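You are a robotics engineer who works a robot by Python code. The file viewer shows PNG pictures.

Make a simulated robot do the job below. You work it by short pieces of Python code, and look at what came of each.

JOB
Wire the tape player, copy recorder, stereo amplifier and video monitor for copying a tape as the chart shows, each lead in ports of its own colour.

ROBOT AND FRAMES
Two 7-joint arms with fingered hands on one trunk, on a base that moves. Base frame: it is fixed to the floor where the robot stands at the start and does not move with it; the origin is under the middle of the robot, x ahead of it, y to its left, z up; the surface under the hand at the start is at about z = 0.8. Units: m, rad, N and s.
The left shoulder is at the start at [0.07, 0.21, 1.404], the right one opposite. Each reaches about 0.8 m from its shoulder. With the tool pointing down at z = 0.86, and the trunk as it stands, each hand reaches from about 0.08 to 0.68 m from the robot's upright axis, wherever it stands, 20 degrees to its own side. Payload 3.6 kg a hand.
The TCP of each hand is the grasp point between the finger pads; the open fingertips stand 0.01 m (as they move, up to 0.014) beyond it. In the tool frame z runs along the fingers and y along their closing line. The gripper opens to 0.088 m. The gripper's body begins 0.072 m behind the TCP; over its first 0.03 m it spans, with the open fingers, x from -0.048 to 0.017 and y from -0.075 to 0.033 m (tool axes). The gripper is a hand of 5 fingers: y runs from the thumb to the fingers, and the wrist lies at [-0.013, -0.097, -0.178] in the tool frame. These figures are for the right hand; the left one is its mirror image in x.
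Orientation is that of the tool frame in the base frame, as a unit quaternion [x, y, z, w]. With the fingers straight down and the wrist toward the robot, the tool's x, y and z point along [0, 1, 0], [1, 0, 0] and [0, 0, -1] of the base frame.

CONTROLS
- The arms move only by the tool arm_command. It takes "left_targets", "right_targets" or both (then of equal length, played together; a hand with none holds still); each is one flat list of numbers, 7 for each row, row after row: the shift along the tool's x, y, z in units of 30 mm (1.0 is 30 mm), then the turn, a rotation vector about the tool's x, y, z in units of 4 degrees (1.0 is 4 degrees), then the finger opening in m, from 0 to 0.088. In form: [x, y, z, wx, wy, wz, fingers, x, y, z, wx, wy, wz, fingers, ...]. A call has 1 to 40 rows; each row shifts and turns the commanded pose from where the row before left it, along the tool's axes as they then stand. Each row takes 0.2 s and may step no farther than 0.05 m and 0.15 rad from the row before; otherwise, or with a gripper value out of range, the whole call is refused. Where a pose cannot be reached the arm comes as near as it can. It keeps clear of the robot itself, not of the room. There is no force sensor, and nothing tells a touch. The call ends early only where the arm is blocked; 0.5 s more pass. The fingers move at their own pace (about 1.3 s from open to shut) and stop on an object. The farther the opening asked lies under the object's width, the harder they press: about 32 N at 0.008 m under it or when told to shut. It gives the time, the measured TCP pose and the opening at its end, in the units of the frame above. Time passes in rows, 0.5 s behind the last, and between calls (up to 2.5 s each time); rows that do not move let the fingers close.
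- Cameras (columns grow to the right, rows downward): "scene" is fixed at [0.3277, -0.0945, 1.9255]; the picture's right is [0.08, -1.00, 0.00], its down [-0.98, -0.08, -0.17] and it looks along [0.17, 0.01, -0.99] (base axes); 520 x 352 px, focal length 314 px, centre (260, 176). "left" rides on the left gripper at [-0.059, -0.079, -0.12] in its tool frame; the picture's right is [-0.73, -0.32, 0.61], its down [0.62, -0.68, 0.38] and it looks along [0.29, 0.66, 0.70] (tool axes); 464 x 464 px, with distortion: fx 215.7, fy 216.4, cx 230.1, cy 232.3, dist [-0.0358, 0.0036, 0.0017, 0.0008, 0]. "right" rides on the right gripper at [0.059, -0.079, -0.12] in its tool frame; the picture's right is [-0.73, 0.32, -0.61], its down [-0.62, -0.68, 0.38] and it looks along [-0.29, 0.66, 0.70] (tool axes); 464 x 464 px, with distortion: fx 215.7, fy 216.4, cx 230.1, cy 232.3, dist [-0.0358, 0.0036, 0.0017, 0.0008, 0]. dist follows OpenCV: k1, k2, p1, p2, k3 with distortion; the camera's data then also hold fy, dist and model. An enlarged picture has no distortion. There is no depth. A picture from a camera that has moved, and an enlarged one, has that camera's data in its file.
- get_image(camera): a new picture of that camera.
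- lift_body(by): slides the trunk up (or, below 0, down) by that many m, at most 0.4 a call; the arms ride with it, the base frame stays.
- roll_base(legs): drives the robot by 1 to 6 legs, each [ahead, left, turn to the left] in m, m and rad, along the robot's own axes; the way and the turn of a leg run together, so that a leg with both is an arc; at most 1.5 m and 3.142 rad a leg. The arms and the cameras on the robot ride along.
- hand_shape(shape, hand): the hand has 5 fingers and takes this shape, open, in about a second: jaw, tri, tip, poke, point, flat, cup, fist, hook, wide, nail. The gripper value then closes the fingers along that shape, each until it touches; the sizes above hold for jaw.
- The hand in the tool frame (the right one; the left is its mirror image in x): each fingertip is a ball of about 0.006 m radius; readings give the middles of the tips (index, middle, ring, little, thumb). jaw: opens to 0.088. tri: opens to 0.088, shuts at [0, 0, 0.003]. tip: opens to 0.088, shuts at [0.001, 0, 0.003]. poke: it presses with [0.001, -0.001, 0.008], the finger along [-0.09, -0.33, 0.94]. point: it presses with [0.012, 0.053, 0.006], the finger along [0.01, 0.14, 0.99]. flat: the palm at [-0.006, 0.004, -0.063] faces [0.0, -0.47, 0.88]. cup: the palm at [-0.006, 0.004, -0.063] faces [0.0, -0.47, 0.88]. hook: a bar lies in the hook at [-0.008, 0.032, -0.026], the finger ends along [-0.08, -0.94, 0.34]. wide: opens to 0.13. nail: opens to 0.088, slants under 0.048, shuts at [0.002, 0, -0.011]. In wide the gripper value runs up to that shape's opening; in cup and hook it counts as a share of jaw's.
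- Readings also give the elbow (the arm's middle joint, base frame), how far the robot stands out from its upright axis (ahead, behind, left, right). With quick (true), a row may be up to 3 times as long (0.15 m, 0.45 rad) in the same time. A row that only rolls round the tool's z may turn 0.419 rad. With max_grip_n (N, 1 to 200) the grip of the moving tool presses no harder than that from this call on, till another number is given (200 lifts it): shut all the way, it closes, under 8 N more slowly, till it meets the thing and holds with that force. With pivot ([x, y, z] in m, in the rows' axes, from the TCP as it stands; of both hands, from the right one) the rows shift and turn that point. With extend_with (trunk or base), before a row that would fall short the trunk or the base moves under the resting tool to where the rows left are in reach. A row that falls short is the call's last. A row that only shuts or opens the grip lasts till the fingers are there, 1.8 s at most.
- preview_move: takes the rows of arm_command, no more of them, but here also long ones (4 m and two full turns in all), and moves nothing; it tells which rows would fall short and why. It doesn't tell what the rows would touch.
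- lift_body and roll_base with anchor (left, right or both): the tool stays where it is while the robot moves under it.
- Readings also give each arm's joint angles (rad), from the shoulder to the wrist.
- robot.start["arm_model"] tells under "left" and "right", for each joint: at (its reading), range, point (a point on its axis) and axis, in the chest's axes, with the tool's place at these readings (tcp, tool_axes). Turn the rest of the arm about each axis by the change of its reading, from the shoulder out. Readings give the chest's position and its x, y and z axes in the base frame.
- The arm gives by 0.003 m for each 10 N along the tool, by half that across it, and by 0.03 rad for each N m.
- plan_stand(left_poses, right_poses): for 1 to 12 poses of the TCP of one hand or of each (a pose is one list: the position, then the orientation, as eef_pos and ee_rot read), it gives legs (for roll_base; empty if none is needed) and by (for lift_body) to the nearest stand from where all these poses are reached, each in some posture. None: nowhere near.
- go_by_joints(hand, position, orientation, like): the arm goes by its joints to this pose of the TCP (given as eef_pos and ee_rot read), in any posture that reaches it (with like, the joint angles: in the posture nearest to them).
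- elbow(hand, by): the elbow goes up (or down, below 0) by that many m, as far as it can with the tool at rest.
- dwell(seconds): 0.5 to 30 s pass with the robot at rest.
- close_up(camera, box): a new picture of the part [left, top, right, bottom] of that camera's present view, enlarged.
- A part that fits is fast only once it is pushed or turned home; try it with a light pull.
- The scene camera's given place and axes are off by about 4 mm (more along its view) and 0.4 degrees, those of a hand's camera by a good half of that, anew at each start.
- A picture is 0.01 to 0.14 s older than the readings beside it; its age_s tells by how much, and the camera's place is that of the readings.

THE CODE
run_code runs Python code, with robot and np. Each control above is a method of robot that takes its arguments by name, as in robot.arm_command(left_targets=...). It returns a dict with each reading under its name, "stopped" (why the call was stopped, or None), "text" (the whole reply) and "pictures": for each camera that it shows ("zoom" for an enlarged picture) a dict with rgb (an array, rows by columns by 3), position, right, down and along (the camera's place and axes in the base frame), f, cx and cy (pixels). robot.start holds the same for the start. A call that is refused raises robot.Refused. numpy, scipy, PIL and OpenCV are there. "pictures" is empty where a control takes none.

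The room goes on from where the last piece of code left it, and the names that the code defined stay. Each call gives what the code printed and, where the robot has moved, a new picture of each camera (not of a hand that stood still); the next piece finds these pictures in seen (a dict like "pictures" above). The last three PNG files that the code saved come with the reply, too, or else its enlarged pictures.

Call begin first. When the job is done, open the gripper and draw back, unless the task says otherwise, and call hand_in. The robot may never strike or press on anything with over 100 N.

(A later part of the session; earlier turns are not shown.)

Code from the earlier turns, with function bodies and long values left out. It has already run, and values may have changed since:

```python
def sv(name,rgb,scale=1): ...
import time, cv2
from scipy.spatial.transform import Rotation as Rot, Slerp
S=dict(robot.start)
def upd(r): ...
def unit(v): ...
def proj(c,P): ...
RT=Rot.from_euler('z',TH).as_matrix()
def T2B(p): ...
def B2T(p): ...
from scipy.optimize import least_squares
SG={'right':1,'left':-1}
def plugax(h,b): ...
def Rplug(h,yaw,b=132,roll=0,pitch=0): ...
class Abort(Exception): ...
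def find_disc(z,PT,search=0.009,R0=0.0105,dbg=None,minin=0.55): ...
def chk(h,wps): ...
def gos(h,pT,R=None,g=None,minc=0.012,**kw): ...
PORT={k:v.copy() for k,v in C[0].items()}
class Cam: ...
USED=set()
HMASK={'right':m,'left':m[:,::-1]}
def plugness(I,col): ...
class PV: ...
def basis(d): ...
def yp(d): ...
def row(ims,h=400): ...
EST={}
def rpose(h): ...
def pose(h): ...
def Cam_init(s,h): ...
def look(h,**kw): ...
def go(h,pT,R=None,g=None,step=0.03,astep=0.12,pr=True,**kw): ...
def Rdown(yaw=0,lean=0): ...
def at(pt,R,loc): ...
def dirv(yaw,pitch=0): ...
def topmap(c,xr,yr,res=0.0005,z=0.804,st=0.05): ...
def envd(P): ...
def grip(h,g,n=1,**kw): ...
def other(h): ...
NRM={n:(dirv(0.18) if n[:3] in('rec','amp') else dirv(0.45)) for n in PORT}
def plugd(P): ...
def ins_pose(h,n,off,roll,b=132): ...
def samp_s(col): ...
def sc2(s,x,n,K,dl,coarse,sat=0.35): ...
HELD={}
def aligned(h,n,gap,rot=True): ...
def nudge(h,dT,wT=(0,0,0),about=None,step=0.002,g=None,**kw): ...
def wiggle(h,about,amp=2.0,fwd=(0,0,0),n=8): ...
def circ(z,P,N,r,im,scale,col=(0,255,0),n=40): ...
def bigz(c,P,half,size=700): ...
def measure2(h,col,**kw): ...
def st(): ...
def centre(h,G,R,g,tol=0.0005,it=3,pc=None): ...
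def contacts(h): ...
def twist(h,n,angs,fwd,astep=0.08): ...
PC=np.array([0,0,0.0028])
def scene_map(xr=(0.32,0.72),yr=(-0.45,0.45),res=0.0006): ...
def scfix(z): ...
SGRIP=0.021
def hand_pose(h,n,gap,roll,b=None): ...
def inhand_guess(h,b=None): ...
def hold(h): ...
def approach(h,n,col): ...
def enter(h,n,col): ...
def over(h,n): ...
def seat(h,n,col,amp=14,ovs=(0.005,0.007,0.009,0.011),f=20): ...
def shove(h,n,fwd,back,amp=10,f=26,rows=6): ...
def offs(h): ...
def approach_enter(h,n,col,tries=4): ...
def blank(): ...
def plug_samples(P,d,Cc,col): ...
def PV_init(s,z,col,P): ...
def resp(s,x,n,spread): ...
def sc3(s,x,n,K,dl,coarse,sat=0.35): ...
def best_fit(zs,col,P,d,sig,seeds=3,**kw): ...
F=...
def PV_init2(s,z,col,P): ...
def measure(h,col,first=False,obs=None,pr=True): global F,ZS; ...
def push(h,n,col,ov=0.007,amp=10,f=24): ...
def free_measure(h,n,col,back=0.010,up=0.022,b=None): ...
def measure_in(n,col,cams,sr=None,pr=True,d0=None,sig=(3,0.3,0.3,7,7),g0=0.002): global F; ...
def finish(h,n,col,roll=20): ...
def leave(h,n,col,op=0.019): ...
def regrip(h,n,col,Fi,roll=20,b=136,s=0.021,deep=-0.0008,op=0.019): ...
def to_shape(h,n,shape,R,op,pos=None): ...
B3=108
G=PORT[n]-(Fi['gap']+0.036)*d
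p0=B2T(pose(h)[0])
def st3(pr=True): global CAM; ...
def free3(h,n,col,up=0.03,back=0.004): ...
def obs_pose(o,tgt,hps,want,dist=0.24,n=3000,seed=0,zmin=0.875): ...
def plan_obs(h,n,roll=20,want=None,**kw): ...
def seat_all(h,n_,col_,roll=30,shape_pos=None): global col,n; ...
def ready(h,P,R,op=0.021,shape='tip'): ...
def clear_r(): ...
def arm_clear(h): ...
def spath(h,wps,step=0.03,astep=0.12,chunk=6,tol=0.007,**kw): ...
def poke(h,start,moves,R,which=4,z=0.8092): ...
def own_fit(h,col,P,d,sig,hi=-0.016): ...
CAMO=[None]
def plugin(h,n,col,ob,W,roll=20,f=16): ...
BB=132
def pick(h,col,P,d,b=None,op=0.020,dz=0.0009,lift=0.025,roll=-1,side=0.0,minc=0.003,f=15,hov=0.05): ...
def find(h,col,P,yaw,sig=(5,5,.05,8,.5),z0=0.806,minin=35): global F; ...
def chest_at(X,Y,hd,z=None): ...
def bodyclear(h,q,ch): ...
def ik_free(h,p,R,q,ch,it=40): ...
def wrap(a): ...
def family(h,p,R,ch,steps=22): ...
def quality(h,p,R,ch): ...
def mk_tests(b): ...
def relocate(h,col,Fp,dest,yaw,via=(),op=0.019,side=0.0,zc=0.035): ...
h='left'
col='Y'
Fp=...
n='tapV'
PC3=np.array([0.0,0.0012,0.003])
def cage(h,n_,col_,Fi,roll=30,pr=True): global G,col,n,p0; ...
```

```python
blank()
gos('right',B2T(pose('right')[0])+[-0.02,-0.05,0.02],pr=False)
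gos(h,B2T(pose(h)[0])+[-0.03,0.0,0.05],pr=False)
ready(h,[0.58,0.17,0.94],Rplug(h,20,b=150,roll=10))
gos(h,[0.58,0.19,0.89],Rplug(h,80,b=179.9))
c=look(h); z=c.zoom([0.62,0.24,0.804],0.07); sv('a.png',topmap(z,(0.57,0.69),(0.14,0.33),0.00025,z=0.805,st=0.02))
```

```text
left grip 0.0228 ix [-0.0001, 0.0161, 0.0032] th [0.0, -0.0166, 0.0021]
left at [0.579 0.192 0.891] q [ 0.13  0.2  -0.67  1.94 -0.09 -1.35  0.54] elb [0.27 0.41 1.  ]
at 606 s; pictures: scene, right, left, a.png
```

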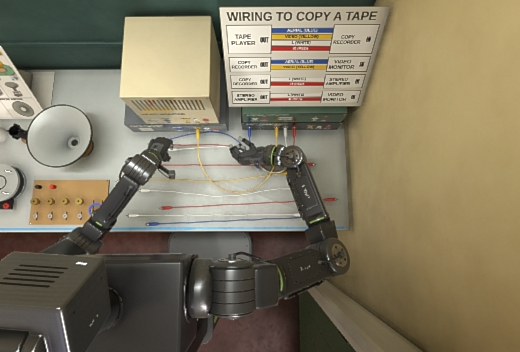

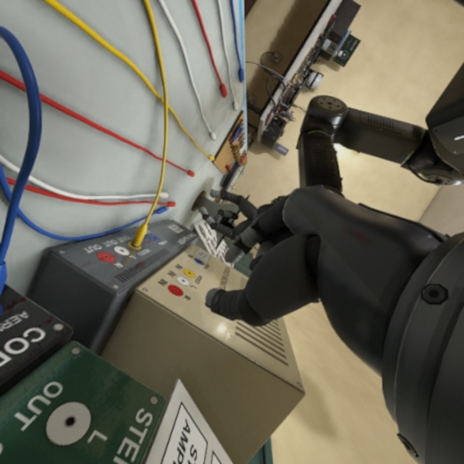

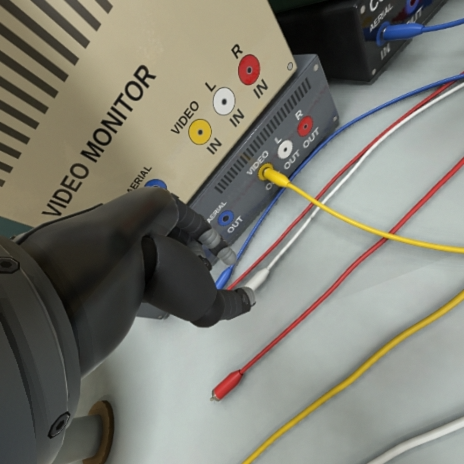

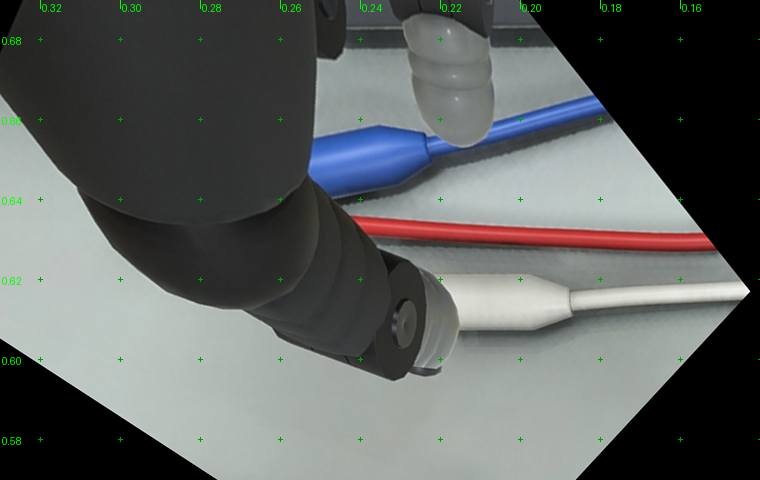

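```python
def relocate(h,col,Fp,dest,yaw,via=(),op=0.019,side=0.0,zc=0.035,b=179.9,minc=0.003):
    pick(h,col,Fp['P'],Fp['d'],b=b,op=op,dz=0.0007,roll=0,side=side,f=12,lift=zc,minc=minc)
    R=Rplug(h,yaw,b=b); W=[(T2B(p),Rplug(h,y,b=b),0) for p,y in via]+[(T2B(at([*dest,0.807+zc],R,PC)),R,0)]
    c=chk(h,W)
    if c[0]<min(minc,0.004): raise Abort('clearance %s'%(c,))
    spath(h,W,step=0.025); look(h,maxn=4); go(h,at([*dest,0.8102],R,PC),R,step=0.008,pr=False); w=S[h+'_gripper_width']
    grip(h,0.022); nudge(h,[0,0,0.06],step=0.015); HELD.pop(h,None); print('laid down, had',w)
    return np.array([*dest,0.806])+SGRIP*dirv(yaw)
blank(); col='W'; ims=[]
try:
    gos(h,[0.585,0.265,0.885],Rplug(h,85,b=179.9),pr=False)
    Fp=find(h,col,[0.614,0.2255],91); ims=[F['ims'][0]]
    Pn=relocate(h,col,Fp,(0.529,0.205),30,side=0.0045)
    gos(h,[0.52,0.19,0.89],Rplug(h,36,b=BB))
    Fp=find(h,col,Pn,42,sig=(6,6,.05,12,.5))
finally: sv('a.png',row(ims+F['ims'],400))
```

```text
found [0.6137 0.2252 0.806 ] [90.  0.] [90] n 4 raw z,pitch [ 0.806 -0.2  ]
pick err [ 0.3 -1.2  1.8] n 4 inl [48] thumb x 0.0002
pick err [ 0.5 -1.2  1.7] n 4 inl [48] thumb x 0.0002
left grip 0.016 ix [-0.0003, 0.0094, 0.0026] th [-0.0005, -0.0109, 0.0008]
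left grip 0.0106 ix [-0.0009, 0.0092, 0.0036] th [0.0002, -0.0102, 0.002]
lifted w 0.0089 offs [2.0, 2.9] inl [27] dx [ 0.4  0.1 -1.2 -1.5  2.6]
left grip 0.0228 ix [0.0, 0.0161, 0.0029] th [-0.0011, -0.0185, 0.0021]
laid down, had 0.0089
left at [0.52  0.191 0.89 ] q [ 0.14  0.45 -1.19  2.06 -0.62 -1.23  0.12] elb [0.26 0.47 1.01]
found [0.5406 0.2291 0.806 ] [48.3  0. ] [77] n 4 raw z,pitch [ 0.806 -0.9  ]
at 623 s; pictures: scene, left, a.png
```

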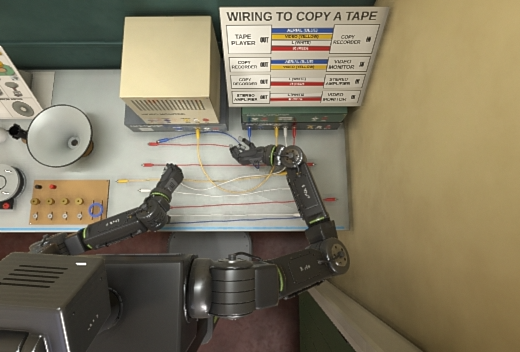

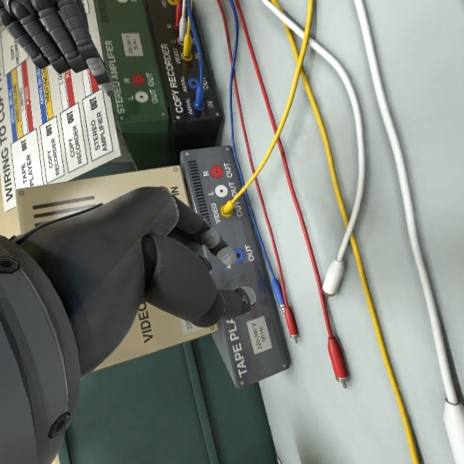

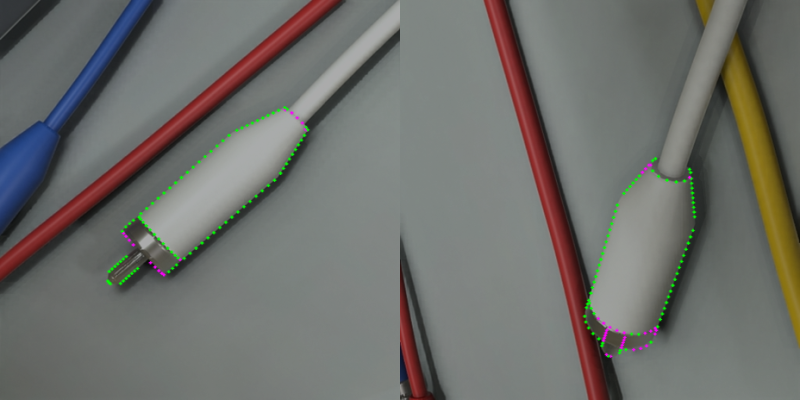

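```python
blank(); ims=[]; n='tapL'
try:
    ob=plan_obs(h,n); gos('right',B2T(ob[1])+[0,-0.02,0.02],ob[2],pr=False)
    ims=pick(h,col,Fp['P'],Fp['d'])
    plugin(h,n,col,ob,[([0.535,0.16,0.885],25,8),([0.56,0.08,0.89],0,20),([0.60,0.077,0.875],0,20)])
    approach_enter(h,n,col); ims=ims[1:]+F['ims']
    ims+=seat_all(h,n,col)
finally: sv('a.png',row(ims+F['ims'][1:],260))
```

```text
obs [ 0.614 -0.019  0.942] [ 41.3    4.69 -23.55   0.28 141.11 237.78] [ 0.37  0.87 -0.31]
pick err [-5.4 -1.6  1.6] n 4 inl [40] thumb x -0.0
pick err [-3.2 -0.5  0.7] n 4 inl [40] thumb x -0.001
pick err [-1.6 -0.1  0.8] n 4 inl [42] thumb x -0.0014
left grip 0.0112 ix [-0.0007, 0.0091, 0.003] th [0.0003, -0.0119, 0.0016]
left grip 0.01 ix [-0.0017, 0.0084, 0.0036] th [-0.0003, -0.0102, 0.0022]
lifted w 0.0079 offs [-0.5, 1.6] inl [34] dx [-4.   1.5 -1.3  1.4  0. ]
w 0.0063 q [0.527, 0.154, -1.229, 1.475, 0.031, -0.906, -0.656]
gap 34.8 lat 3.44 2.96 yp [1.4 2.5] inl [35, 31] hold 15.1 offs [-0.4, 0.1] w 0.0101 n 3 4
gap 11.7 lat -2.38 2.14 yp [-0.9  0.8] inl [27, 39] hold 15.8 offs [-1.1, 1.2] w 0.0096 n 4 4
gap 11.5 lat 0.82 -0.10 yp [-0.5  1.1] inl [24, 41] hold 16.0 offs [-1.1, 1.2] w 0.0097 n 4 4
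gap 7.7 lat 0.14 0.35 yp [1.1 1.6] inl [17, 39] hold 16.4 offs [-0.9, 1.4] w 0.0099 n 4 4
gap 4.4 lat 0.09 0.19 yp [1.5 2.7] inl [16, 39] hold 13.3 offs [-1.6, -0.5] w 0.0074 n 4 4
   residual overdrive 3.3
left grip 0.0195 ix [0.0, 0.0149, 0.003] th [0.0008, -0.0155, 0.0016]
tapL free: gap 4.3 yp [-0.2  2.9] inl [40, 66]
left grip 0.0182 ix [-0.0071, 0.0154, 0.0043] th [0.0005, -0.0135, 0.0025]
centre err [-0.38 -0.78  0.36]
left grip 0.0039 ix [-0.007, 0.0054, 0.0022] th [-0.0005, -0.0079, 0.0018]
tapL free: gap -0.7 yp [-0.5 -0.2] inl [28, 27]
   tool [ 5.6 -1.3  1.8] [[-0.0085, 0.0037, 0.0023], [0.0083, 0.0051, 0.0025], [-0.0009, -0.0055, 0.0009]]
left grip 0.0189 ix [-0.0074, 0.0154, 0.0028] th [0.0001, -0.0147, 0.0028]
tapL free: gap -0.7 yp [0.6 0.9] inl [29, 75]
at 662 s; pictures: scene, right, left, a.png
```

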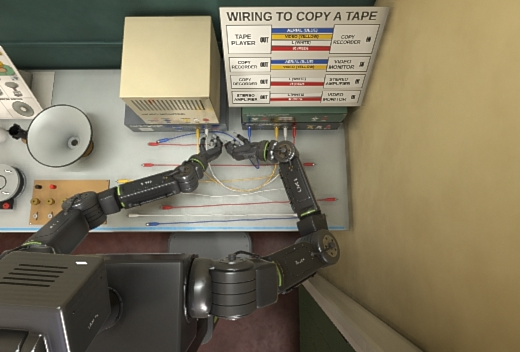

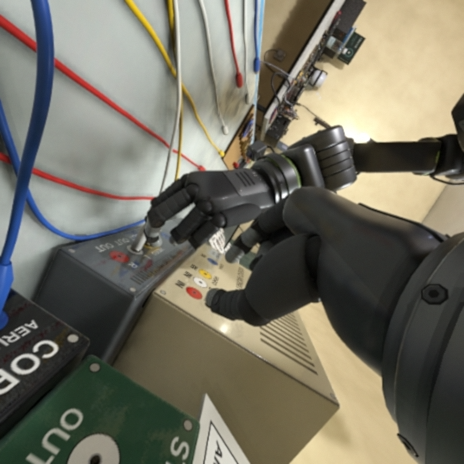

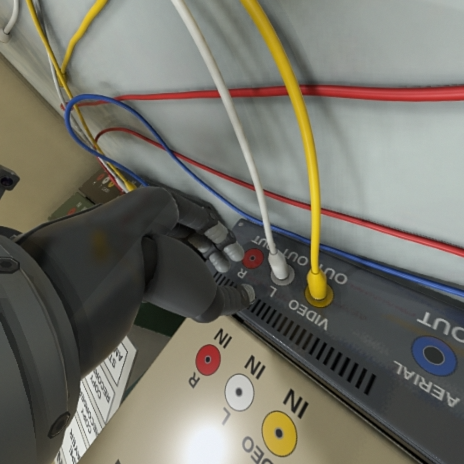

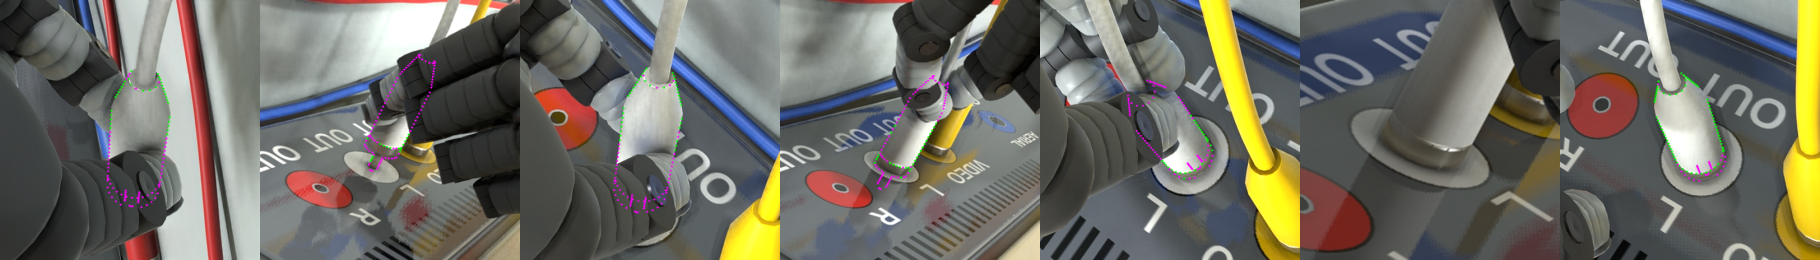

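```python
def fit_plug(zs,col,P0,d0,sig=(3,3,3,8,8),pw=None,s0=-0.019,prior=None,seed=0):
    d0=unit(d0); a,b=basis(d0); G0=P0+s0*d0; sg=np.array(sig)*[1e-3,1e-3,1e-3,np.pi/180,np.pi/180]; rg=np.random.default_rng(seed); V=[]
    for z in zs:
        if z is None: continue
        if z.get('_pv') is None or z['_pv'].col!=col: z['_pv']=PV(z,col,G0)
        V.append(z['_pv'])
    def mk(x):
        x=np.atleast_2d(x); d=d0+x[:,3:4]*a+x[:,4:5]*b; d/=np.linalg.norm(d,axis=1,keepdims=True); return G0+x[:,0:1]*d0+x[:,1:2]*a+x[:,2:3]*b-s0*d,d
    def score(x,dl):
        P,d=mk(x); return sum(v.sc(*v.edges(P,d),dl,True).sum(1) for v in V)-0.25*((x/sg)**2).sum(1)
    mu=np.zeros(5); Cv=np.diag(sg**2)
    for it,(dl,n) in enumerate([(.0012,3000),(.001,1500),(.0008,1000),(.0006,700),(.0005,500),(.0004,400),(.0004,400)]):
        x=rg.multivariate_normal(mu,Cv,n); x[0]=mu; f=score(x,dl); i=np.argsort(-f)[:max(25,n//40)]; mu=x[i[:12]].mean(0); Cv=1.5*np.cov(x[i].T)+np.diag((sg*0.01)**2)
    x=mu
    for rng_ in(0.0007,0.0005,0.0004):
        P,d=mk(x); T_=[]
        for v in V:
            e,n,K=v.edges(P,d); e,n=e[0],n[0]; off=np.linspace(-rng_,rng_,29)*v.ppm; xx=e[None]+off[:,None,None]*n[None]; nn=np.broadcast_to(n,xx.shape)
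            q=v.sc(xx,nn,K,0.0003,False)
            dl=max(1,0.00008*v.ppm); g=np.linalg.norm(v.samp(v.I,xx-nn*dl)-v.samp(v.I,xx+nn*dl),axis=-1)*(q>0.5*q.max(0)); j=g.argmax(0); wv=np.clip(g-0.6*g.max(0),0,None)*(np.abs(np.arange(29)[:,None]-j)<6)+1e-9
            o=(wv*off[:,None]).sum(0)/wv.sum(0); wt=np.clip((q.max(0)-0.12)/0.3,0,1)*(j>0)*(j<28); T_.append((e+o[:,None]*n,n,wt,K))
        def f(x):
            P,d=mk(x); return np.concatenate([(((v.edges(P,d)[0][0]-t[0])*t[1]).sum(1)/v.ppm/0.00012*np.sqrt(t[2])) for v,t in zip(V,T_)]+[np.tile(x/sg/8,64)])
        s=least_squares(f,x,x_scale=sg,loss='cauchy',f_scale=1.2); x=s.x
    P,d=mk(x); r=f(x); i=0; info=[]; ims=[]
    for v,t in zip(V,T_):
        rr=r[i:i+len(t[2])]; i+=len(rr); ok=(t[2]>0.3)&(np.abs(rr)<1.6); info.append(int(ok.sum()))
        e=v.edges(P,d)[0][0]; im=np.clip(v.z['rgb'].astype(float)*min(2,110/max(v.z['rgb'].mean(),1)),0,255).astype('uint8').copy()
        for p_,k_ in zip(e,ok): cv2.circle(im,(int(round(p_[0]*8)),int(round(p_[1]*8))),10,(0,255,0) if k_ else(255,0,255),-1,cv2.LINE_AA,3)
        ims.append(im)
    return dict(P=P[0],d=d[0],inl=info,ims=ims,x=x/[1e-3,1e-3,1e-3,np.pi/180,np.pi/180])
def own_fit(h,col,P,d,sig,hi=-0.016):
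    c=CAMO[0]; z=c.zoom(P-0.024*d,0.024); z['srange']=(-1,hi); Fo=best_fit([z],col,P,d,(0.25,)+tuple(sig[1:]),seeds=2)
    C=B2T(c.o); M=Fo['P']-0.028*Fo['d']; v=unit(M-C)
    if abs(v@d)>0.5: Fo['P']=Fo['P']+v*(((P-0.028*d)-M)@d)/(v@d)
    return Fo
blank()
gos('right',B2T(pose('right')[0])+[-0.02,-0.05,0.02],pr=False)
gos(h,B2T(pose(h)[0])+[-0.03,0.0,0.05],pr=False)
ready(h,[0.58,0.17,0.94],Rplug(h,20,b=150,roll=10))
gos(h,[0.60,0.325,0.885],Rplug(h,85,b=179.9))
c=look(h); z=c.zoom([0.63,0.25,0.804],0.07); sv('a.png',topmap(z,(0.57,0.69),(0.14,0.33),0.00025,z=0.805,st=0.02))
```

```text
left grip 0.0193 ix [-0.0001, 0.0156, 0.003] th [0.0005, -0.0167, 0.0025]
left at [0.6   0.324 0.884] q [ 0.02  0.36 -0.33  1.97  0.14 -1.24  0.36] elb [0.24 0.46 1.01]
at 673 s; pictures: scene, right, left, a.png
```

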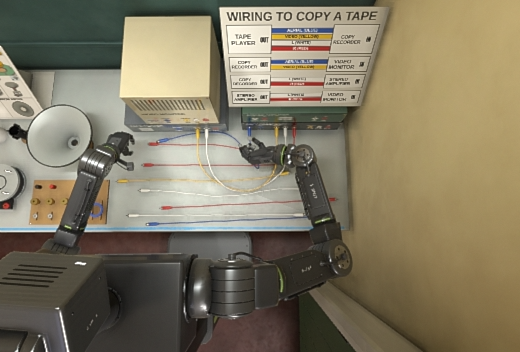

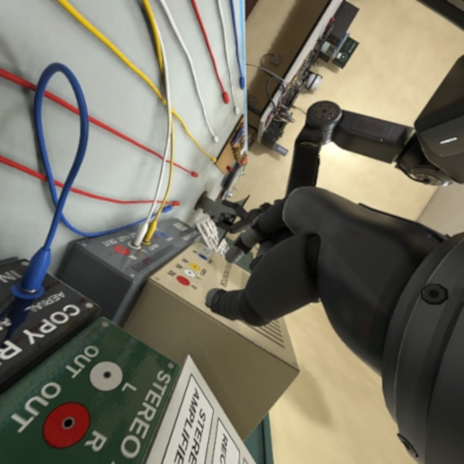

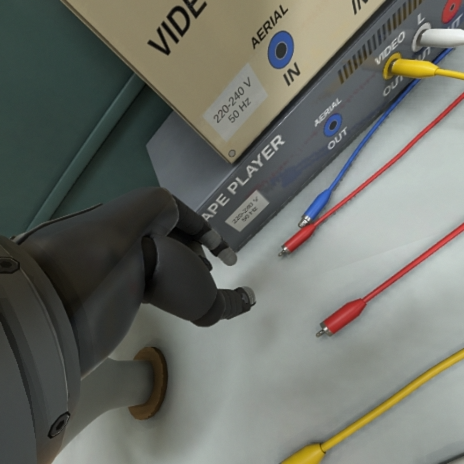

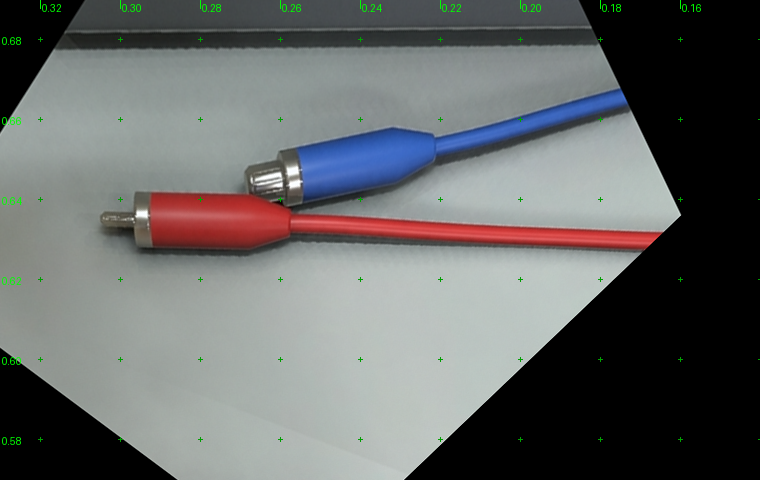

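```python
blank(); col='R'; ims=[]
try:
    Fp=find(h,col,[0.635,0.296],89); ims=[F['ims'][0]]
    SGRIP=0.0155
    try: Pn=relocate(h,col,Fp,(0.534,0.19),32,via=[([0.58,0.25,0.845],65)])
    finally: SGRIP=0.021
    gos(h,[0.52,0.18,0.89],Rplug(h,36,b=BB))
    Fp=find(h,col,Pn,44,sig=(6,6,.05,12,.5))
finally: sv('a.png',row(ims+F['ims'],400))
```

```text
found [0.6344 0.296  0.806 ] [88.7  0. ] [88] n 2 raw z,pitch [ 0.806 -0.6  ]
pick err [-0.1 -0.8  1.4] n 1 inl [46] thumb x -0.0004
pick err [ 0.1 -1.1  1.1] n 1 inl [44] thumb x -0.0004
code16:45: RuntimeWarning: invalid value encountered in cast
  u,v=proj(s.img(),T2B(PORT[n])).astype(int)
pick err [-0.1 -0.8  1.5] n 1 inl [44] thumb x -0.0
left grip 0.0126 ix [-0.0013, 0.0089, 0.0021] th [0.0004, -0.0105, 0.0019]
left grip 0.0113 ix [-0.0011, 0.0083, 0.002] th [0.0004, -0.0105, 0.0019]
lifted w 0.0095 offs [1.0, 2.1] inl [0] dx [-0.  0.  0.  0.  0.]
left grip 0.0214 ix [0.0004, 0.0168, 0.0047] th [-0.0001, -0.0166, 0.002]
laid down, had 0.0088
left at [0.522 0.181 0.89 ] q [ 0.    0.35 -1.04  2.04 -0.66 -1.14 -0.02] elb [0.22 0.44 1.  ]
found [0.5449 0.2068 0.806 ] [39.2  0. ] [77] n 4 raw z,pitch [ 0.806 -0.6  ]
at 694 s; pictures: scene, left, a.png
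```

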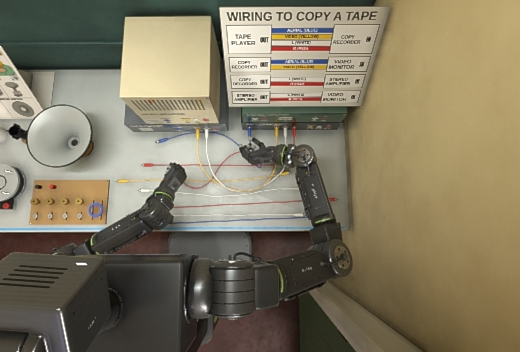

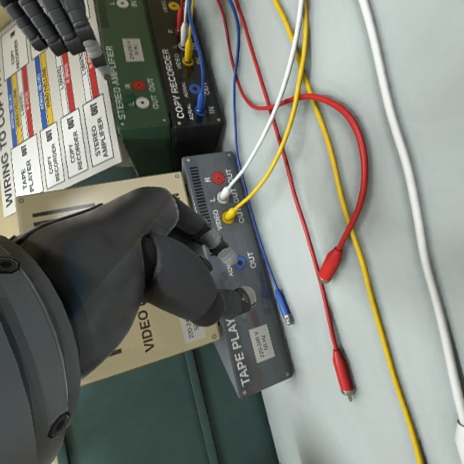

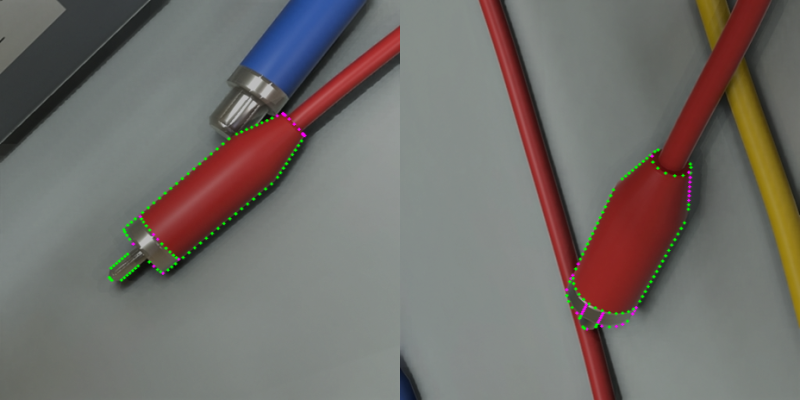

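```python
blank(); ims=[]; n='tapR'
try:
    ob=plan_obs(h,n); gos('right',B2T(ob[1])+[0,-0.02,0.02],ob[2],pr=False)
    ims=pick(h,col,Fp['P'],Fp['d'])
    plugin(h,n,col,ob,[([0.53,0.14,0.88],25,8),([0.555,0.055,0.89],0,20),([0.60,0.045,0.875],0,20)])
    approach_enter(h,n,col); ims=ims[1:]+F['ims']
    ims+=seat_all(h,n,col)
finally: sv('a.png',row(ims+F['ims'][1:],260))
```

```text
obs [ 0.614 -0.051  0.942] [ 41.3    4.69 -23.55   0.28 141.11 237.78] [ 0.37  0.87 -0.31]
pick err [-0.4 -0.1 -0.2] n 4 inl [44] thumb x 0.0003
left grip 0.0107 ix [0.0002, 0.0089, 0.0027] th [-0.0003, -0.0132, 0.0019]
left grip 0.0095 ix [0.0002, 0.0089, 0.0027] th [-0.0003, -0.0111, 0.002]
lifted w 0.0096 offs [1.1, 1.3] inl [35] dx [-0.1  0.3 -0.9 -0.5  0.5]
w 0.0093 q [0.499, 0.045, -1.194, 1.388, -0.019, -0.906, -0.684]
gap 33.8 lat -2.61 3.78 yp [-5.4  2.1] inl [39, 33] hold 19.8 offs [-0.2, 1.1] w 0.0082 n 4 4
gap 12.5 lat -0.47 2.11 yp [-1.4  4.1] inl [31, 32] hold 19.8 offs [-0.3, 1.7] w 0.0083 n 4 4
gap 7.4 lat 0.32 0.21 yp [2.6 2.1] inl [27, 35] hold 18.9 offs [-0.2, 1.4] w 0.0083 n 4 4
gap 4.0 lat 0.33 0.07 yp [4.2 0.2] inl [21, 36] hold 16.3 offs [-0.2, 0.5] w 0.0076 n 4 4
   residual overdrive 3.3
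left grip 0.0196 ix [0.0002, 0.0146, 0.0026] th [0.0002, -0.015, 0.0018]
tapR free: gap 4.0 yp [0.4 1.1] inl [43, 73]
left grip 0.0176 ix [-0.0076, 0.0146, 0.0031] th [0.0002, -0.0141, 0.0021]
centre err [-0.04  0.29 -0.11]
left grip 0.0014 ix [-0.0056, 0.0041, 0.0039] th [0.0003, -0.0082, 0.002]
tapR free: gap 3.7 yp [10.8  3. ] inl [42, 31]
   tool [7.2 0.3 1.1] [[-0.0076, 0.0023, 0.0027], [0.0078, -0.0031, -0.0001], [-0.0022, 0.0, 0.0005]]
tapR free: gap 3.7 yp [12.2 -1.4] inl [46, 19]
   tool [14.5  5.9  1.8] [[-0.0077, -0.0011, 0.0016], [0.0086, -0.0079, -0.0037], [-0.0012, 0.0037, -0.001]]
   slipped past the cone
left grip 0.0181 ix [-0.0078, 0.0188, 0.0045] th [-0.0006, -0.0155, 0.0022]
tapR free: gap 2.9 yp [14.7 -2.9] inl [12, 31]
Traceback (most recent call last):
  File "code90", line 9, in cage
    centre(h,G,R3,0.018,pc=pc,tol=0.0005,it=4)
    ~~~~~~^^^^^^^^^^^^^^^^^^^^^^^^^^^^^^^^^^^^
  File "code44", line 15, in centre
    go(h,at(G,R,pc),R,g=g,step=0.008,pr=False); c=look(h,maxn=4); e=B2T(c.tool()[0]+c.tool()[1]@pc)-G
    ~~^^^^^^^^^^^^^^^^^^^^^^^^^^^^^^^^^^^^^^^^
  File "code19", line 36, in go
    r=spath(h,[(p,R,g)],step,astep,**kw)
  File "code74", line 17, in spath
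    if np.linalg.norm(p1-p)>tol or Rot.from_matrix(R1@R.T).magnitude()>0.04: raise Abort('fell short %s q %s | %s'%(B2T(p1-p),S[h+'_joint angles'],[l for l in r['text'].split('\n') if 'short' in l]))
                                                                             ^^^^^^^^^^^^^^^^^^^^^^^^^^^^^^^^^^^^^^^^^^^^^^^^^^^^^^^^^^^^^^^^^^^^^^^^^^^^^^^^^^^^^^^^^^^^^^^^^^^^^^^^^^^^^^^^^^^^^^^^^^
Abort: fell short [0.0071 0.0021 0.0067] q [0.78, 0.038, -1.74, 1.269, -0.351, -0.89, -0.232] | []
at 740 s; pictures: scene, right, left, a.png
```

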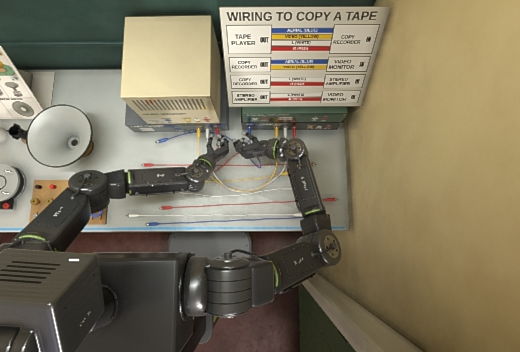

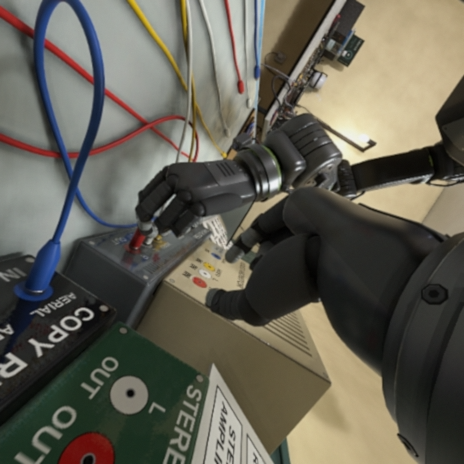

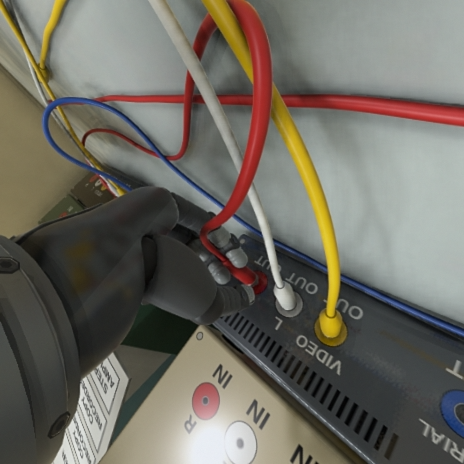

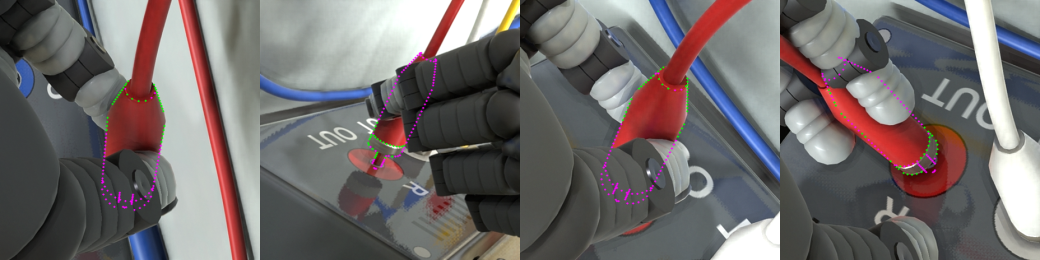

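```python
EST.clear(); c=look('left',pr=True); o=look('right',pr=True); print(B2T(c.tool()[0])-PORT[n],S['left_fingertips'],B2T(S['chest position']))
sv('a.png',row([c.zoom(PORT[n]-[0.04,0,0],0.05)['rgb'],o.zoom(PORT[n]-[0.04,0,0],0.06)['rgb']],600))
```

```text
left located by ['monL', 'monR'] shift mm [-0.91  1.9  -0.91] res 2.3
right located by ['ampLo', 'tapR', 'monR', 'monL', 'monV'] shift mm [-2.72 -2.31 -0.09] res 24.8
[-0.0342 -0.0014  0.0091] [[-0.0082, 0.0082, 0.002], [0.0086, 0.0042, -0.0005], [0.0217, -0.006, -0.046], [0.0318, -0.007, -0.0517], [-0.0006, -0.0155, 0.0022]] [0.1442 0.1559 1.2976]
at 740 s; pictures: a.png
```

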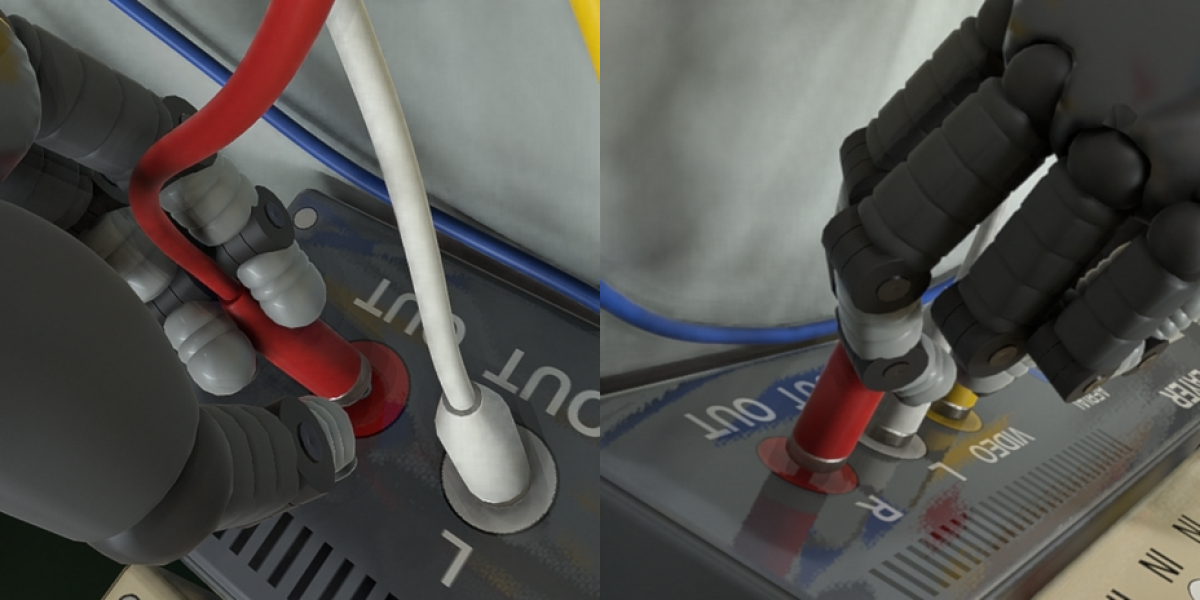

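```python
blank()
nudge(h,[0.007,0.003,0.0065],step=0.004)
c=look('left'); print(B2T(c.tool()[0])-PORT[n],S['left_fingertips'][:2],B2T(S['chest position'])); ims=[c.zoom(PORT[n]-[0.04,0,0],0.05)['rgb']]
sv('a.png',row(ims+[Cam('right').zoom(PORT[n]-[0.04,0,0],0.06)['rgb']],500))
```

```text
[-0.0346  0.0011  0.0152] [[-0.0106, 0.0145, 0.0033], [0.0056, 0.0109, 0.0012]] [0.141  0.1582 1.2973]
at 741 s; pictures: scene, left, a.png
```

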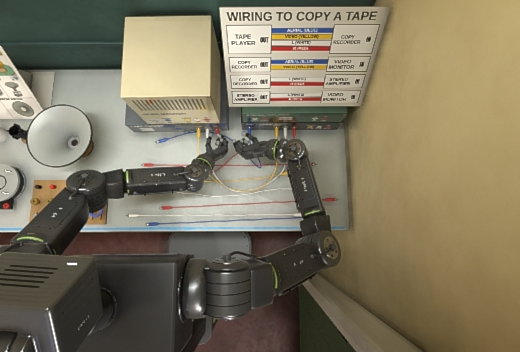

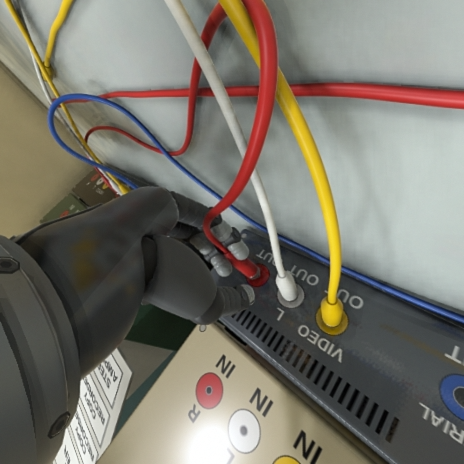

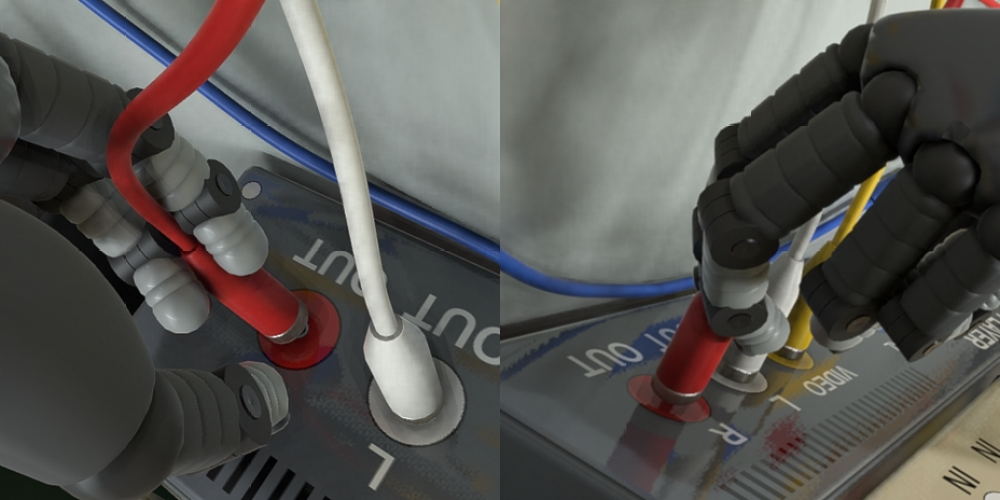

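```python
blank(); ims=[]
for dv in([-0.002,0.002,-0.006],[-0.006,0.001,-0.001],[-0.007,0,0]):
    nudge(h,dv,step=0.003); c=look('left'); print((B2T(c.tool()[0])-PORT[n]).round(4),S['left_fingertips'][:2],B2T(S['chest position'])); ims.append(c.zoom(PORT[n]-[0.04,0,0],0.045)['rgb'])
sv('a.png',row(ims,420))
```

```text
[-0.0392 -0.0171  0.015 ] [[-0.0056, 0.0171, 0.0029], [0.0074, 0.018, 0.0041]] [0.1411 0.1495 1.2968]
[-0.045  -0.0163  0.0125] [[-0.0071, 0.0156, 0.0026], [0.0075, 0.0149, 0.0026]] [0.1411 0.1483 1.2986]
[-0.0521 -0.0164  0.0135] [[-0.0071, 0.0156, 0.0026], [0.0075, 0.0149, 0.0026]] [0.1411 0.1482 1.2986]
at 745 s; pictures: scene, right, left, a.png
```

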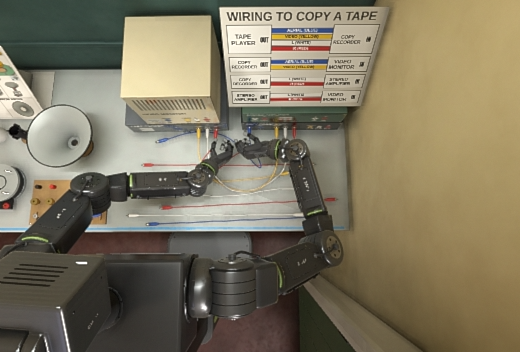

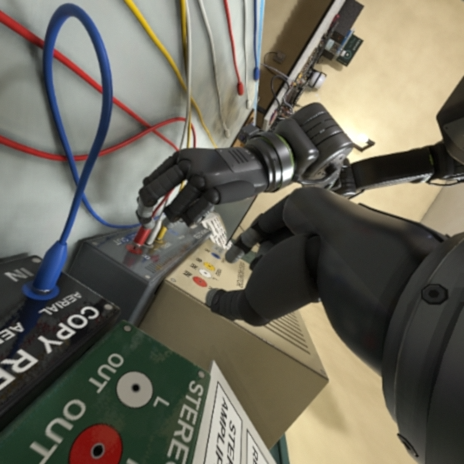

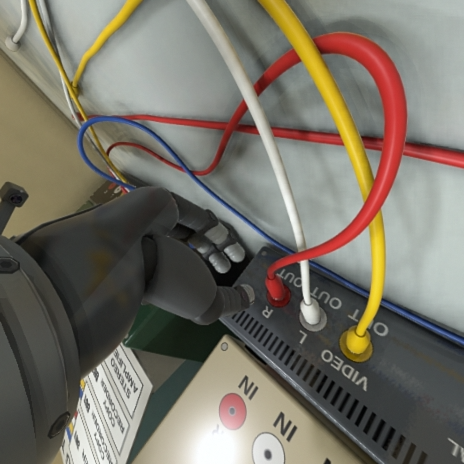

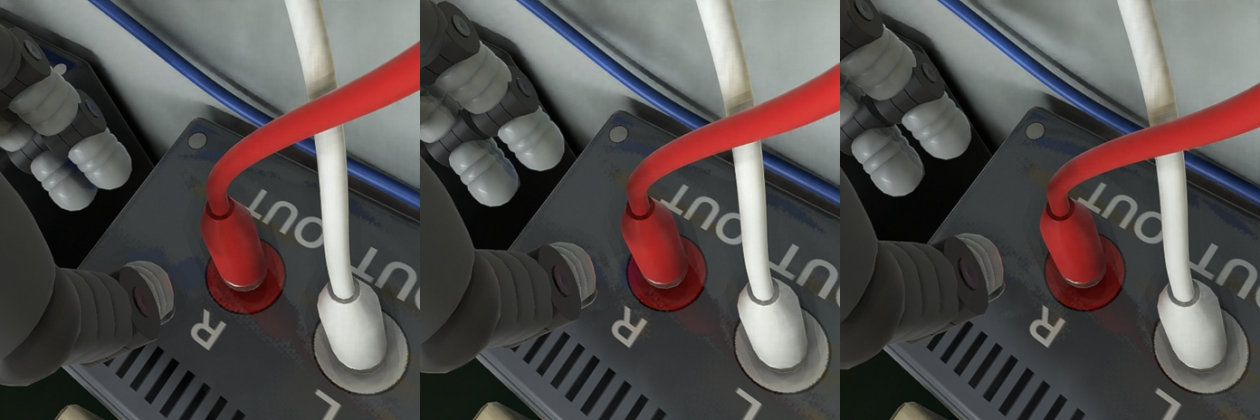

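```python
blank(); EST.clear()
nudge(h,[-0.03,0.0,0.03],step=0.01)
gos('right',B2T(pose('right')[0])+[-0.02,-0.04,0.01],pr=False)
gos(h,[0.59,0.02,0.93],Rplug(h,25,b=125,roll=20),pr=False)
for g in(0.012,0.008,0.005,0.002,0.018,0.001,0.018): 
    r=grip(h,g,n=2); print('     asked',g,r['left_fingertips'][1])
def resurvey(groups,hands=('left','right'),views=None,apply=True):
    V=[] if views is None else views
    for hh in hands:
        c=Cam(hh); obs={}
        for nm in PORT:
            d=T2B(PORT[nm])-c.o
            if nm in USED or nm==n or np.linalg.norm(d)>0.5 or unit(d)@RT[:,0]<0.22 or d@c.R[:,2]<0.03: continue
            u,v=proj(c.img(),T2B(PORT[nm]))
            if not(8<u<456 and 8<v<456) or HMASK[hh][int(v),int(u)]: continue
            z=c.zoom(PORT[nm],0.024); o=find_disc(z,PORT[nm],search=0.009,R0=0.0102,minin=0.7)
            if o is not None: obs[nm]=unit(c.R.T@(T2B(o[0])-c.o))
        V.append((c.o.copy(),c.R.copy(),obs)); print(hh,list(obs))
    if not apply: return V
    cen={g:np.mean([PORT[k] for k in PORT if k[:3] in g],0) for g in groups}
    def mv(nm,x):
        for i,g in enumerate(groups):
            if nm[:3] in g: t=x[3*i:3*i+3]; return cen[g]+Rot.from_euler('z',t[2]).as_matrix()@(PORT[nm]-cen[g])+[t[0],t[1],0]
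        return PORT[nm]
    k=3*len(groups)
    def f(x):
        r=[]
        for i,(o,R,obs) in enumerate(V):
            D=x[k+6*i:k+6*i+6]; Rc=Rot.from_rotvec(D[3:]).as_matrix()@R
            for nm,b in obs.items(): q=Rc.T@(T2B(mv(nm,x))-o-D[:3]); r+=list((q-b*(q@b))/0.00006)
            r+=list(D[:3]/0.0006)+list(D[3:]/0.0008)
        return np.r_[r,x[:k]/0.02]
    s=least_squares(f,np.zeros(k+6*len(V)),x_scale=0.001,loss='soft_l1',f_scale=3); x=s.x; print('max res',np.abs(s.fun).max().round(1))
    for i,g in enumerate(groups): print(g,'shift mm',(x[3*i:3*i+2]*1000).round(2),'turn deg',np.degrees(x[3*i+2]).round(2))
    new={nm:mv(nm,x) for nm in PORT}
    for i,g in enumerate(groups):
        for nm in PORT:
            if nm[:3] in g: NRM[nm]=Rot.from_euler('z',x[3*i+2]).as_matrix()@NRM[nm]
    PORT.update(new)
PORT0={k:v.copy() for k,v in PORT.items()}
V=resurvey(None,apply=False)
gos(h,[0.58,0.10,0.95],Rplug(h,30,b=150,roll=5),pr=False); gos('right',[0.57,-0.10,0.96],Rplug('right',10,roll=10),pr=False); V=resurvey(None,views=V,apply=False)
gos(h,[0.58,0.16,0.93],Rplug(h,55,b=170),pr=False); gos('right',[0.58,-0.06,0.96],Rplug('right',-30,roll=10),pr=False); V=resurvey(None,views=V,apply=False)
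resurvey([('tap',),('mon',)],hands=(),views=V); blank()
```

```text
left grip 0.0105 ix [-0.0069, 0.0112, 0.0031] th [0.0003, -0.012, 0.0032]
     asked 0.012 [0.0081, 0.0111, 0.0024]
left grip 0.0087 ix [-0.0061, 0.0093, 0.0032] th [0.0001, -0.0064, 0.0008]
     asked 0.008 [0.0086, 0.0095, 0.0011]
left grip 0.0042 ix [-0.0062, 0.0083, 0.0033] th [0.0, -0.0088, 0.0032]
     asked 0.005 [0.0074, 0.0092, 0.0037]
left grip 0.0031 ix [-0.008, 0.0069, 0.0026] th [-0.0005, -0.007, 0.0016]
     asked 0.002 [0.0085, 0.0076, 0.003]
left grip 0.0176 ix [-0.0069, 0.0149, 0.004] th [0.0008, -0.0157, 0.0028]
     asked 0.018 [0.0082, 0.0151, 0.0045]
left grip 0.0001 ix [-0.002, 0.0041, 0.0038] th [0.0024, -0.0025, 0.0015]
     asked 0.001 [0.0091, 0.0002, 0.0018]
left grip 0.0178 ix [-0.0071, 0.0152, 0.0032] th [-0.0005, -0.0155, 0.002]
     asked 0.018 [0.0075, 0.0148, 0.0035]
left ['recAo', 'recVo', 'recLo', 'recRo', 'tapA', 'monA', 'monV', 'monL', 'monR']
right ['recAo', 'ampLo', 'ampRo', 'monA', 'monL', 'monR']
left ['recAo', 'ampLo', 'ampRo', 'tapA', 'monA']
right ['recAo', 'ampLo', 'ampRo', 'tapA']
Traceback (most recent call last):
  File "code100", line 44, in <module>
    gos(h,[0.58,0.16,0.93],Rplug(h,55,b=170),pr=False); gos('right',[0.58,-0.06,0.96],Rplug('right',-30,roll=10),pr=False); V=resurvey(None,views=V,apply=False)
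                                                        ~~~^^^^^^^^^^^^^^^^^^^^^^^^^^^^^^^^^^^^^^^^^^^^^^^^^^^^^^^^^^^^^^^
  File "code14", line 36, in gos
    return go(h,pT,R,g,**kw)
  File "code19", line 36, in go
    r=spath(h,[(p,R,g)],step,astep,**kw)
  File "code74", line 17, in spath
    if np.linalg.norm(p1-p)>tol or Rot.from_matrix(R1@R.T).magnitude()>0.04: raise Abort('fell short %s q %s | %s'%(B2T(p1-p),S[h+'_joint angles'],[l for l in r['text'].split('\n') if 'short' in l]))
                                                                             ^^^^^^^^^^^^^^^^^^^^^^^^^^^^^^^^^^^^^^^^^^^^^^^^^^^^^^^^^^^^^^^^^^^^^^^^^^^^^^^^^^^^^^^^^^^^^^^^^^^^^^^^^^^^^^^^^^^^^^^^^^
Abort: fell short [-0.0044 -0.0039 -0.0009] q [-0.239, 0.391, -0.12, 2.306, -2.857, 1.096, 2.028] | ['right hand out of reach, approached as far as the arm can: row 3 (row 3: joint 5 at its end (1 is at the shoulder); short by 0.006 m and 0.087 rad)']
at 764 s; pictures: scene, right, left
```

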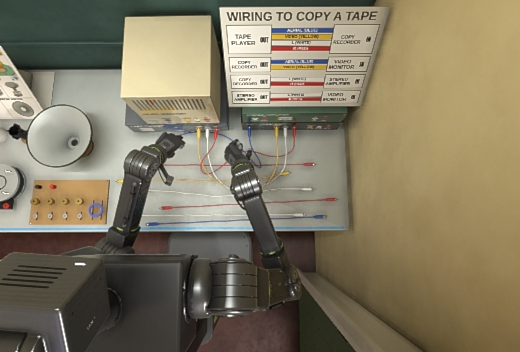

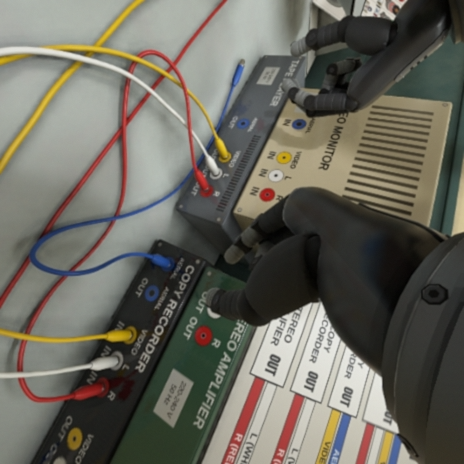

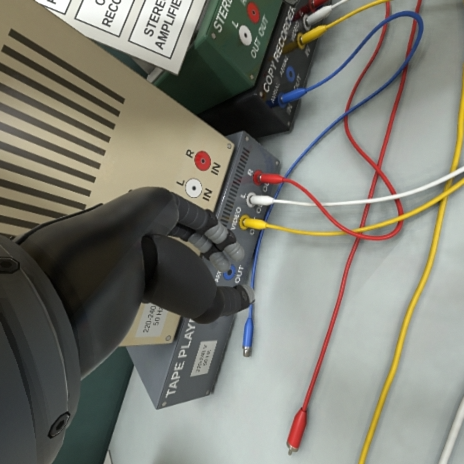

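```python
blank(); EST.clear()
V=resurvey(None,views=V,apply=False)
resurvey([('tap','mon')],hands=(),views=V)
resurvey([('tap',),('mon',)],hands=(),views=V)
for k in('tapA','tapR','monA','monR'): print(k,((PORT[k]-PORT0[k])*1000).round(2),yp(NRM[k]))
cl=look('left',pr=True); cr=look('right',pr=True); ims=[]
for nm,co in(('tapV','Y'),('tapL','W'),('tapR','R')): measure_in(nm,co,[cl,cr]); ims.append(F['ims'][0])
sv('a.png',row(ims,350))
```

```text
left ['recAo', 'ampLo', 'ampRo', 'tapA', 'monL', 'monR']
right ['recAo', 'recVo', 'ampRo', 'tapA', 'monA', 'monV', 'monL', 'monR']
max res 2.6
('tap', 'mon') shift mm [ 1.26 -2.76] turn deg 0.62
max res 2.2
('tap',) shift mm [-0.03 -0.09] turn deg 0.0
('mon',) shift mm [-0.09  0.02] turn deg 0.02
tapA [ 0.5  -2.86  0.  ] [1.1 0. ]
tapR [ 1.95 -2.84  0.  ] [1.1 0. ]
monA [ 0.26 -2.75  0.  ] [1.1 0. ]
monR [ 1.7  -2.73  0.  ] [1.1 0. ]
left located by ['monL', 'monR', 'tapA', 'tapR', 'ampLo'] shift mm [-0.43 -0.72  0.37] res 0.8
right located by ['ampRo', 'monR', 'recAo', 'monL', 'tapR'] shift mm [ 0.19 -0.27  0.2 ] res 0.8
tapV free: gap 0.0 yp [1.7 1.3] inl [67, 63]
tapL free: gap -0.2 yp [1.1 0.5] inl [58, 58]
tapR free: gap 5.2 yp [-4.   0.8] inl [58, 71]
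at 764 s; pictures: a.png
```

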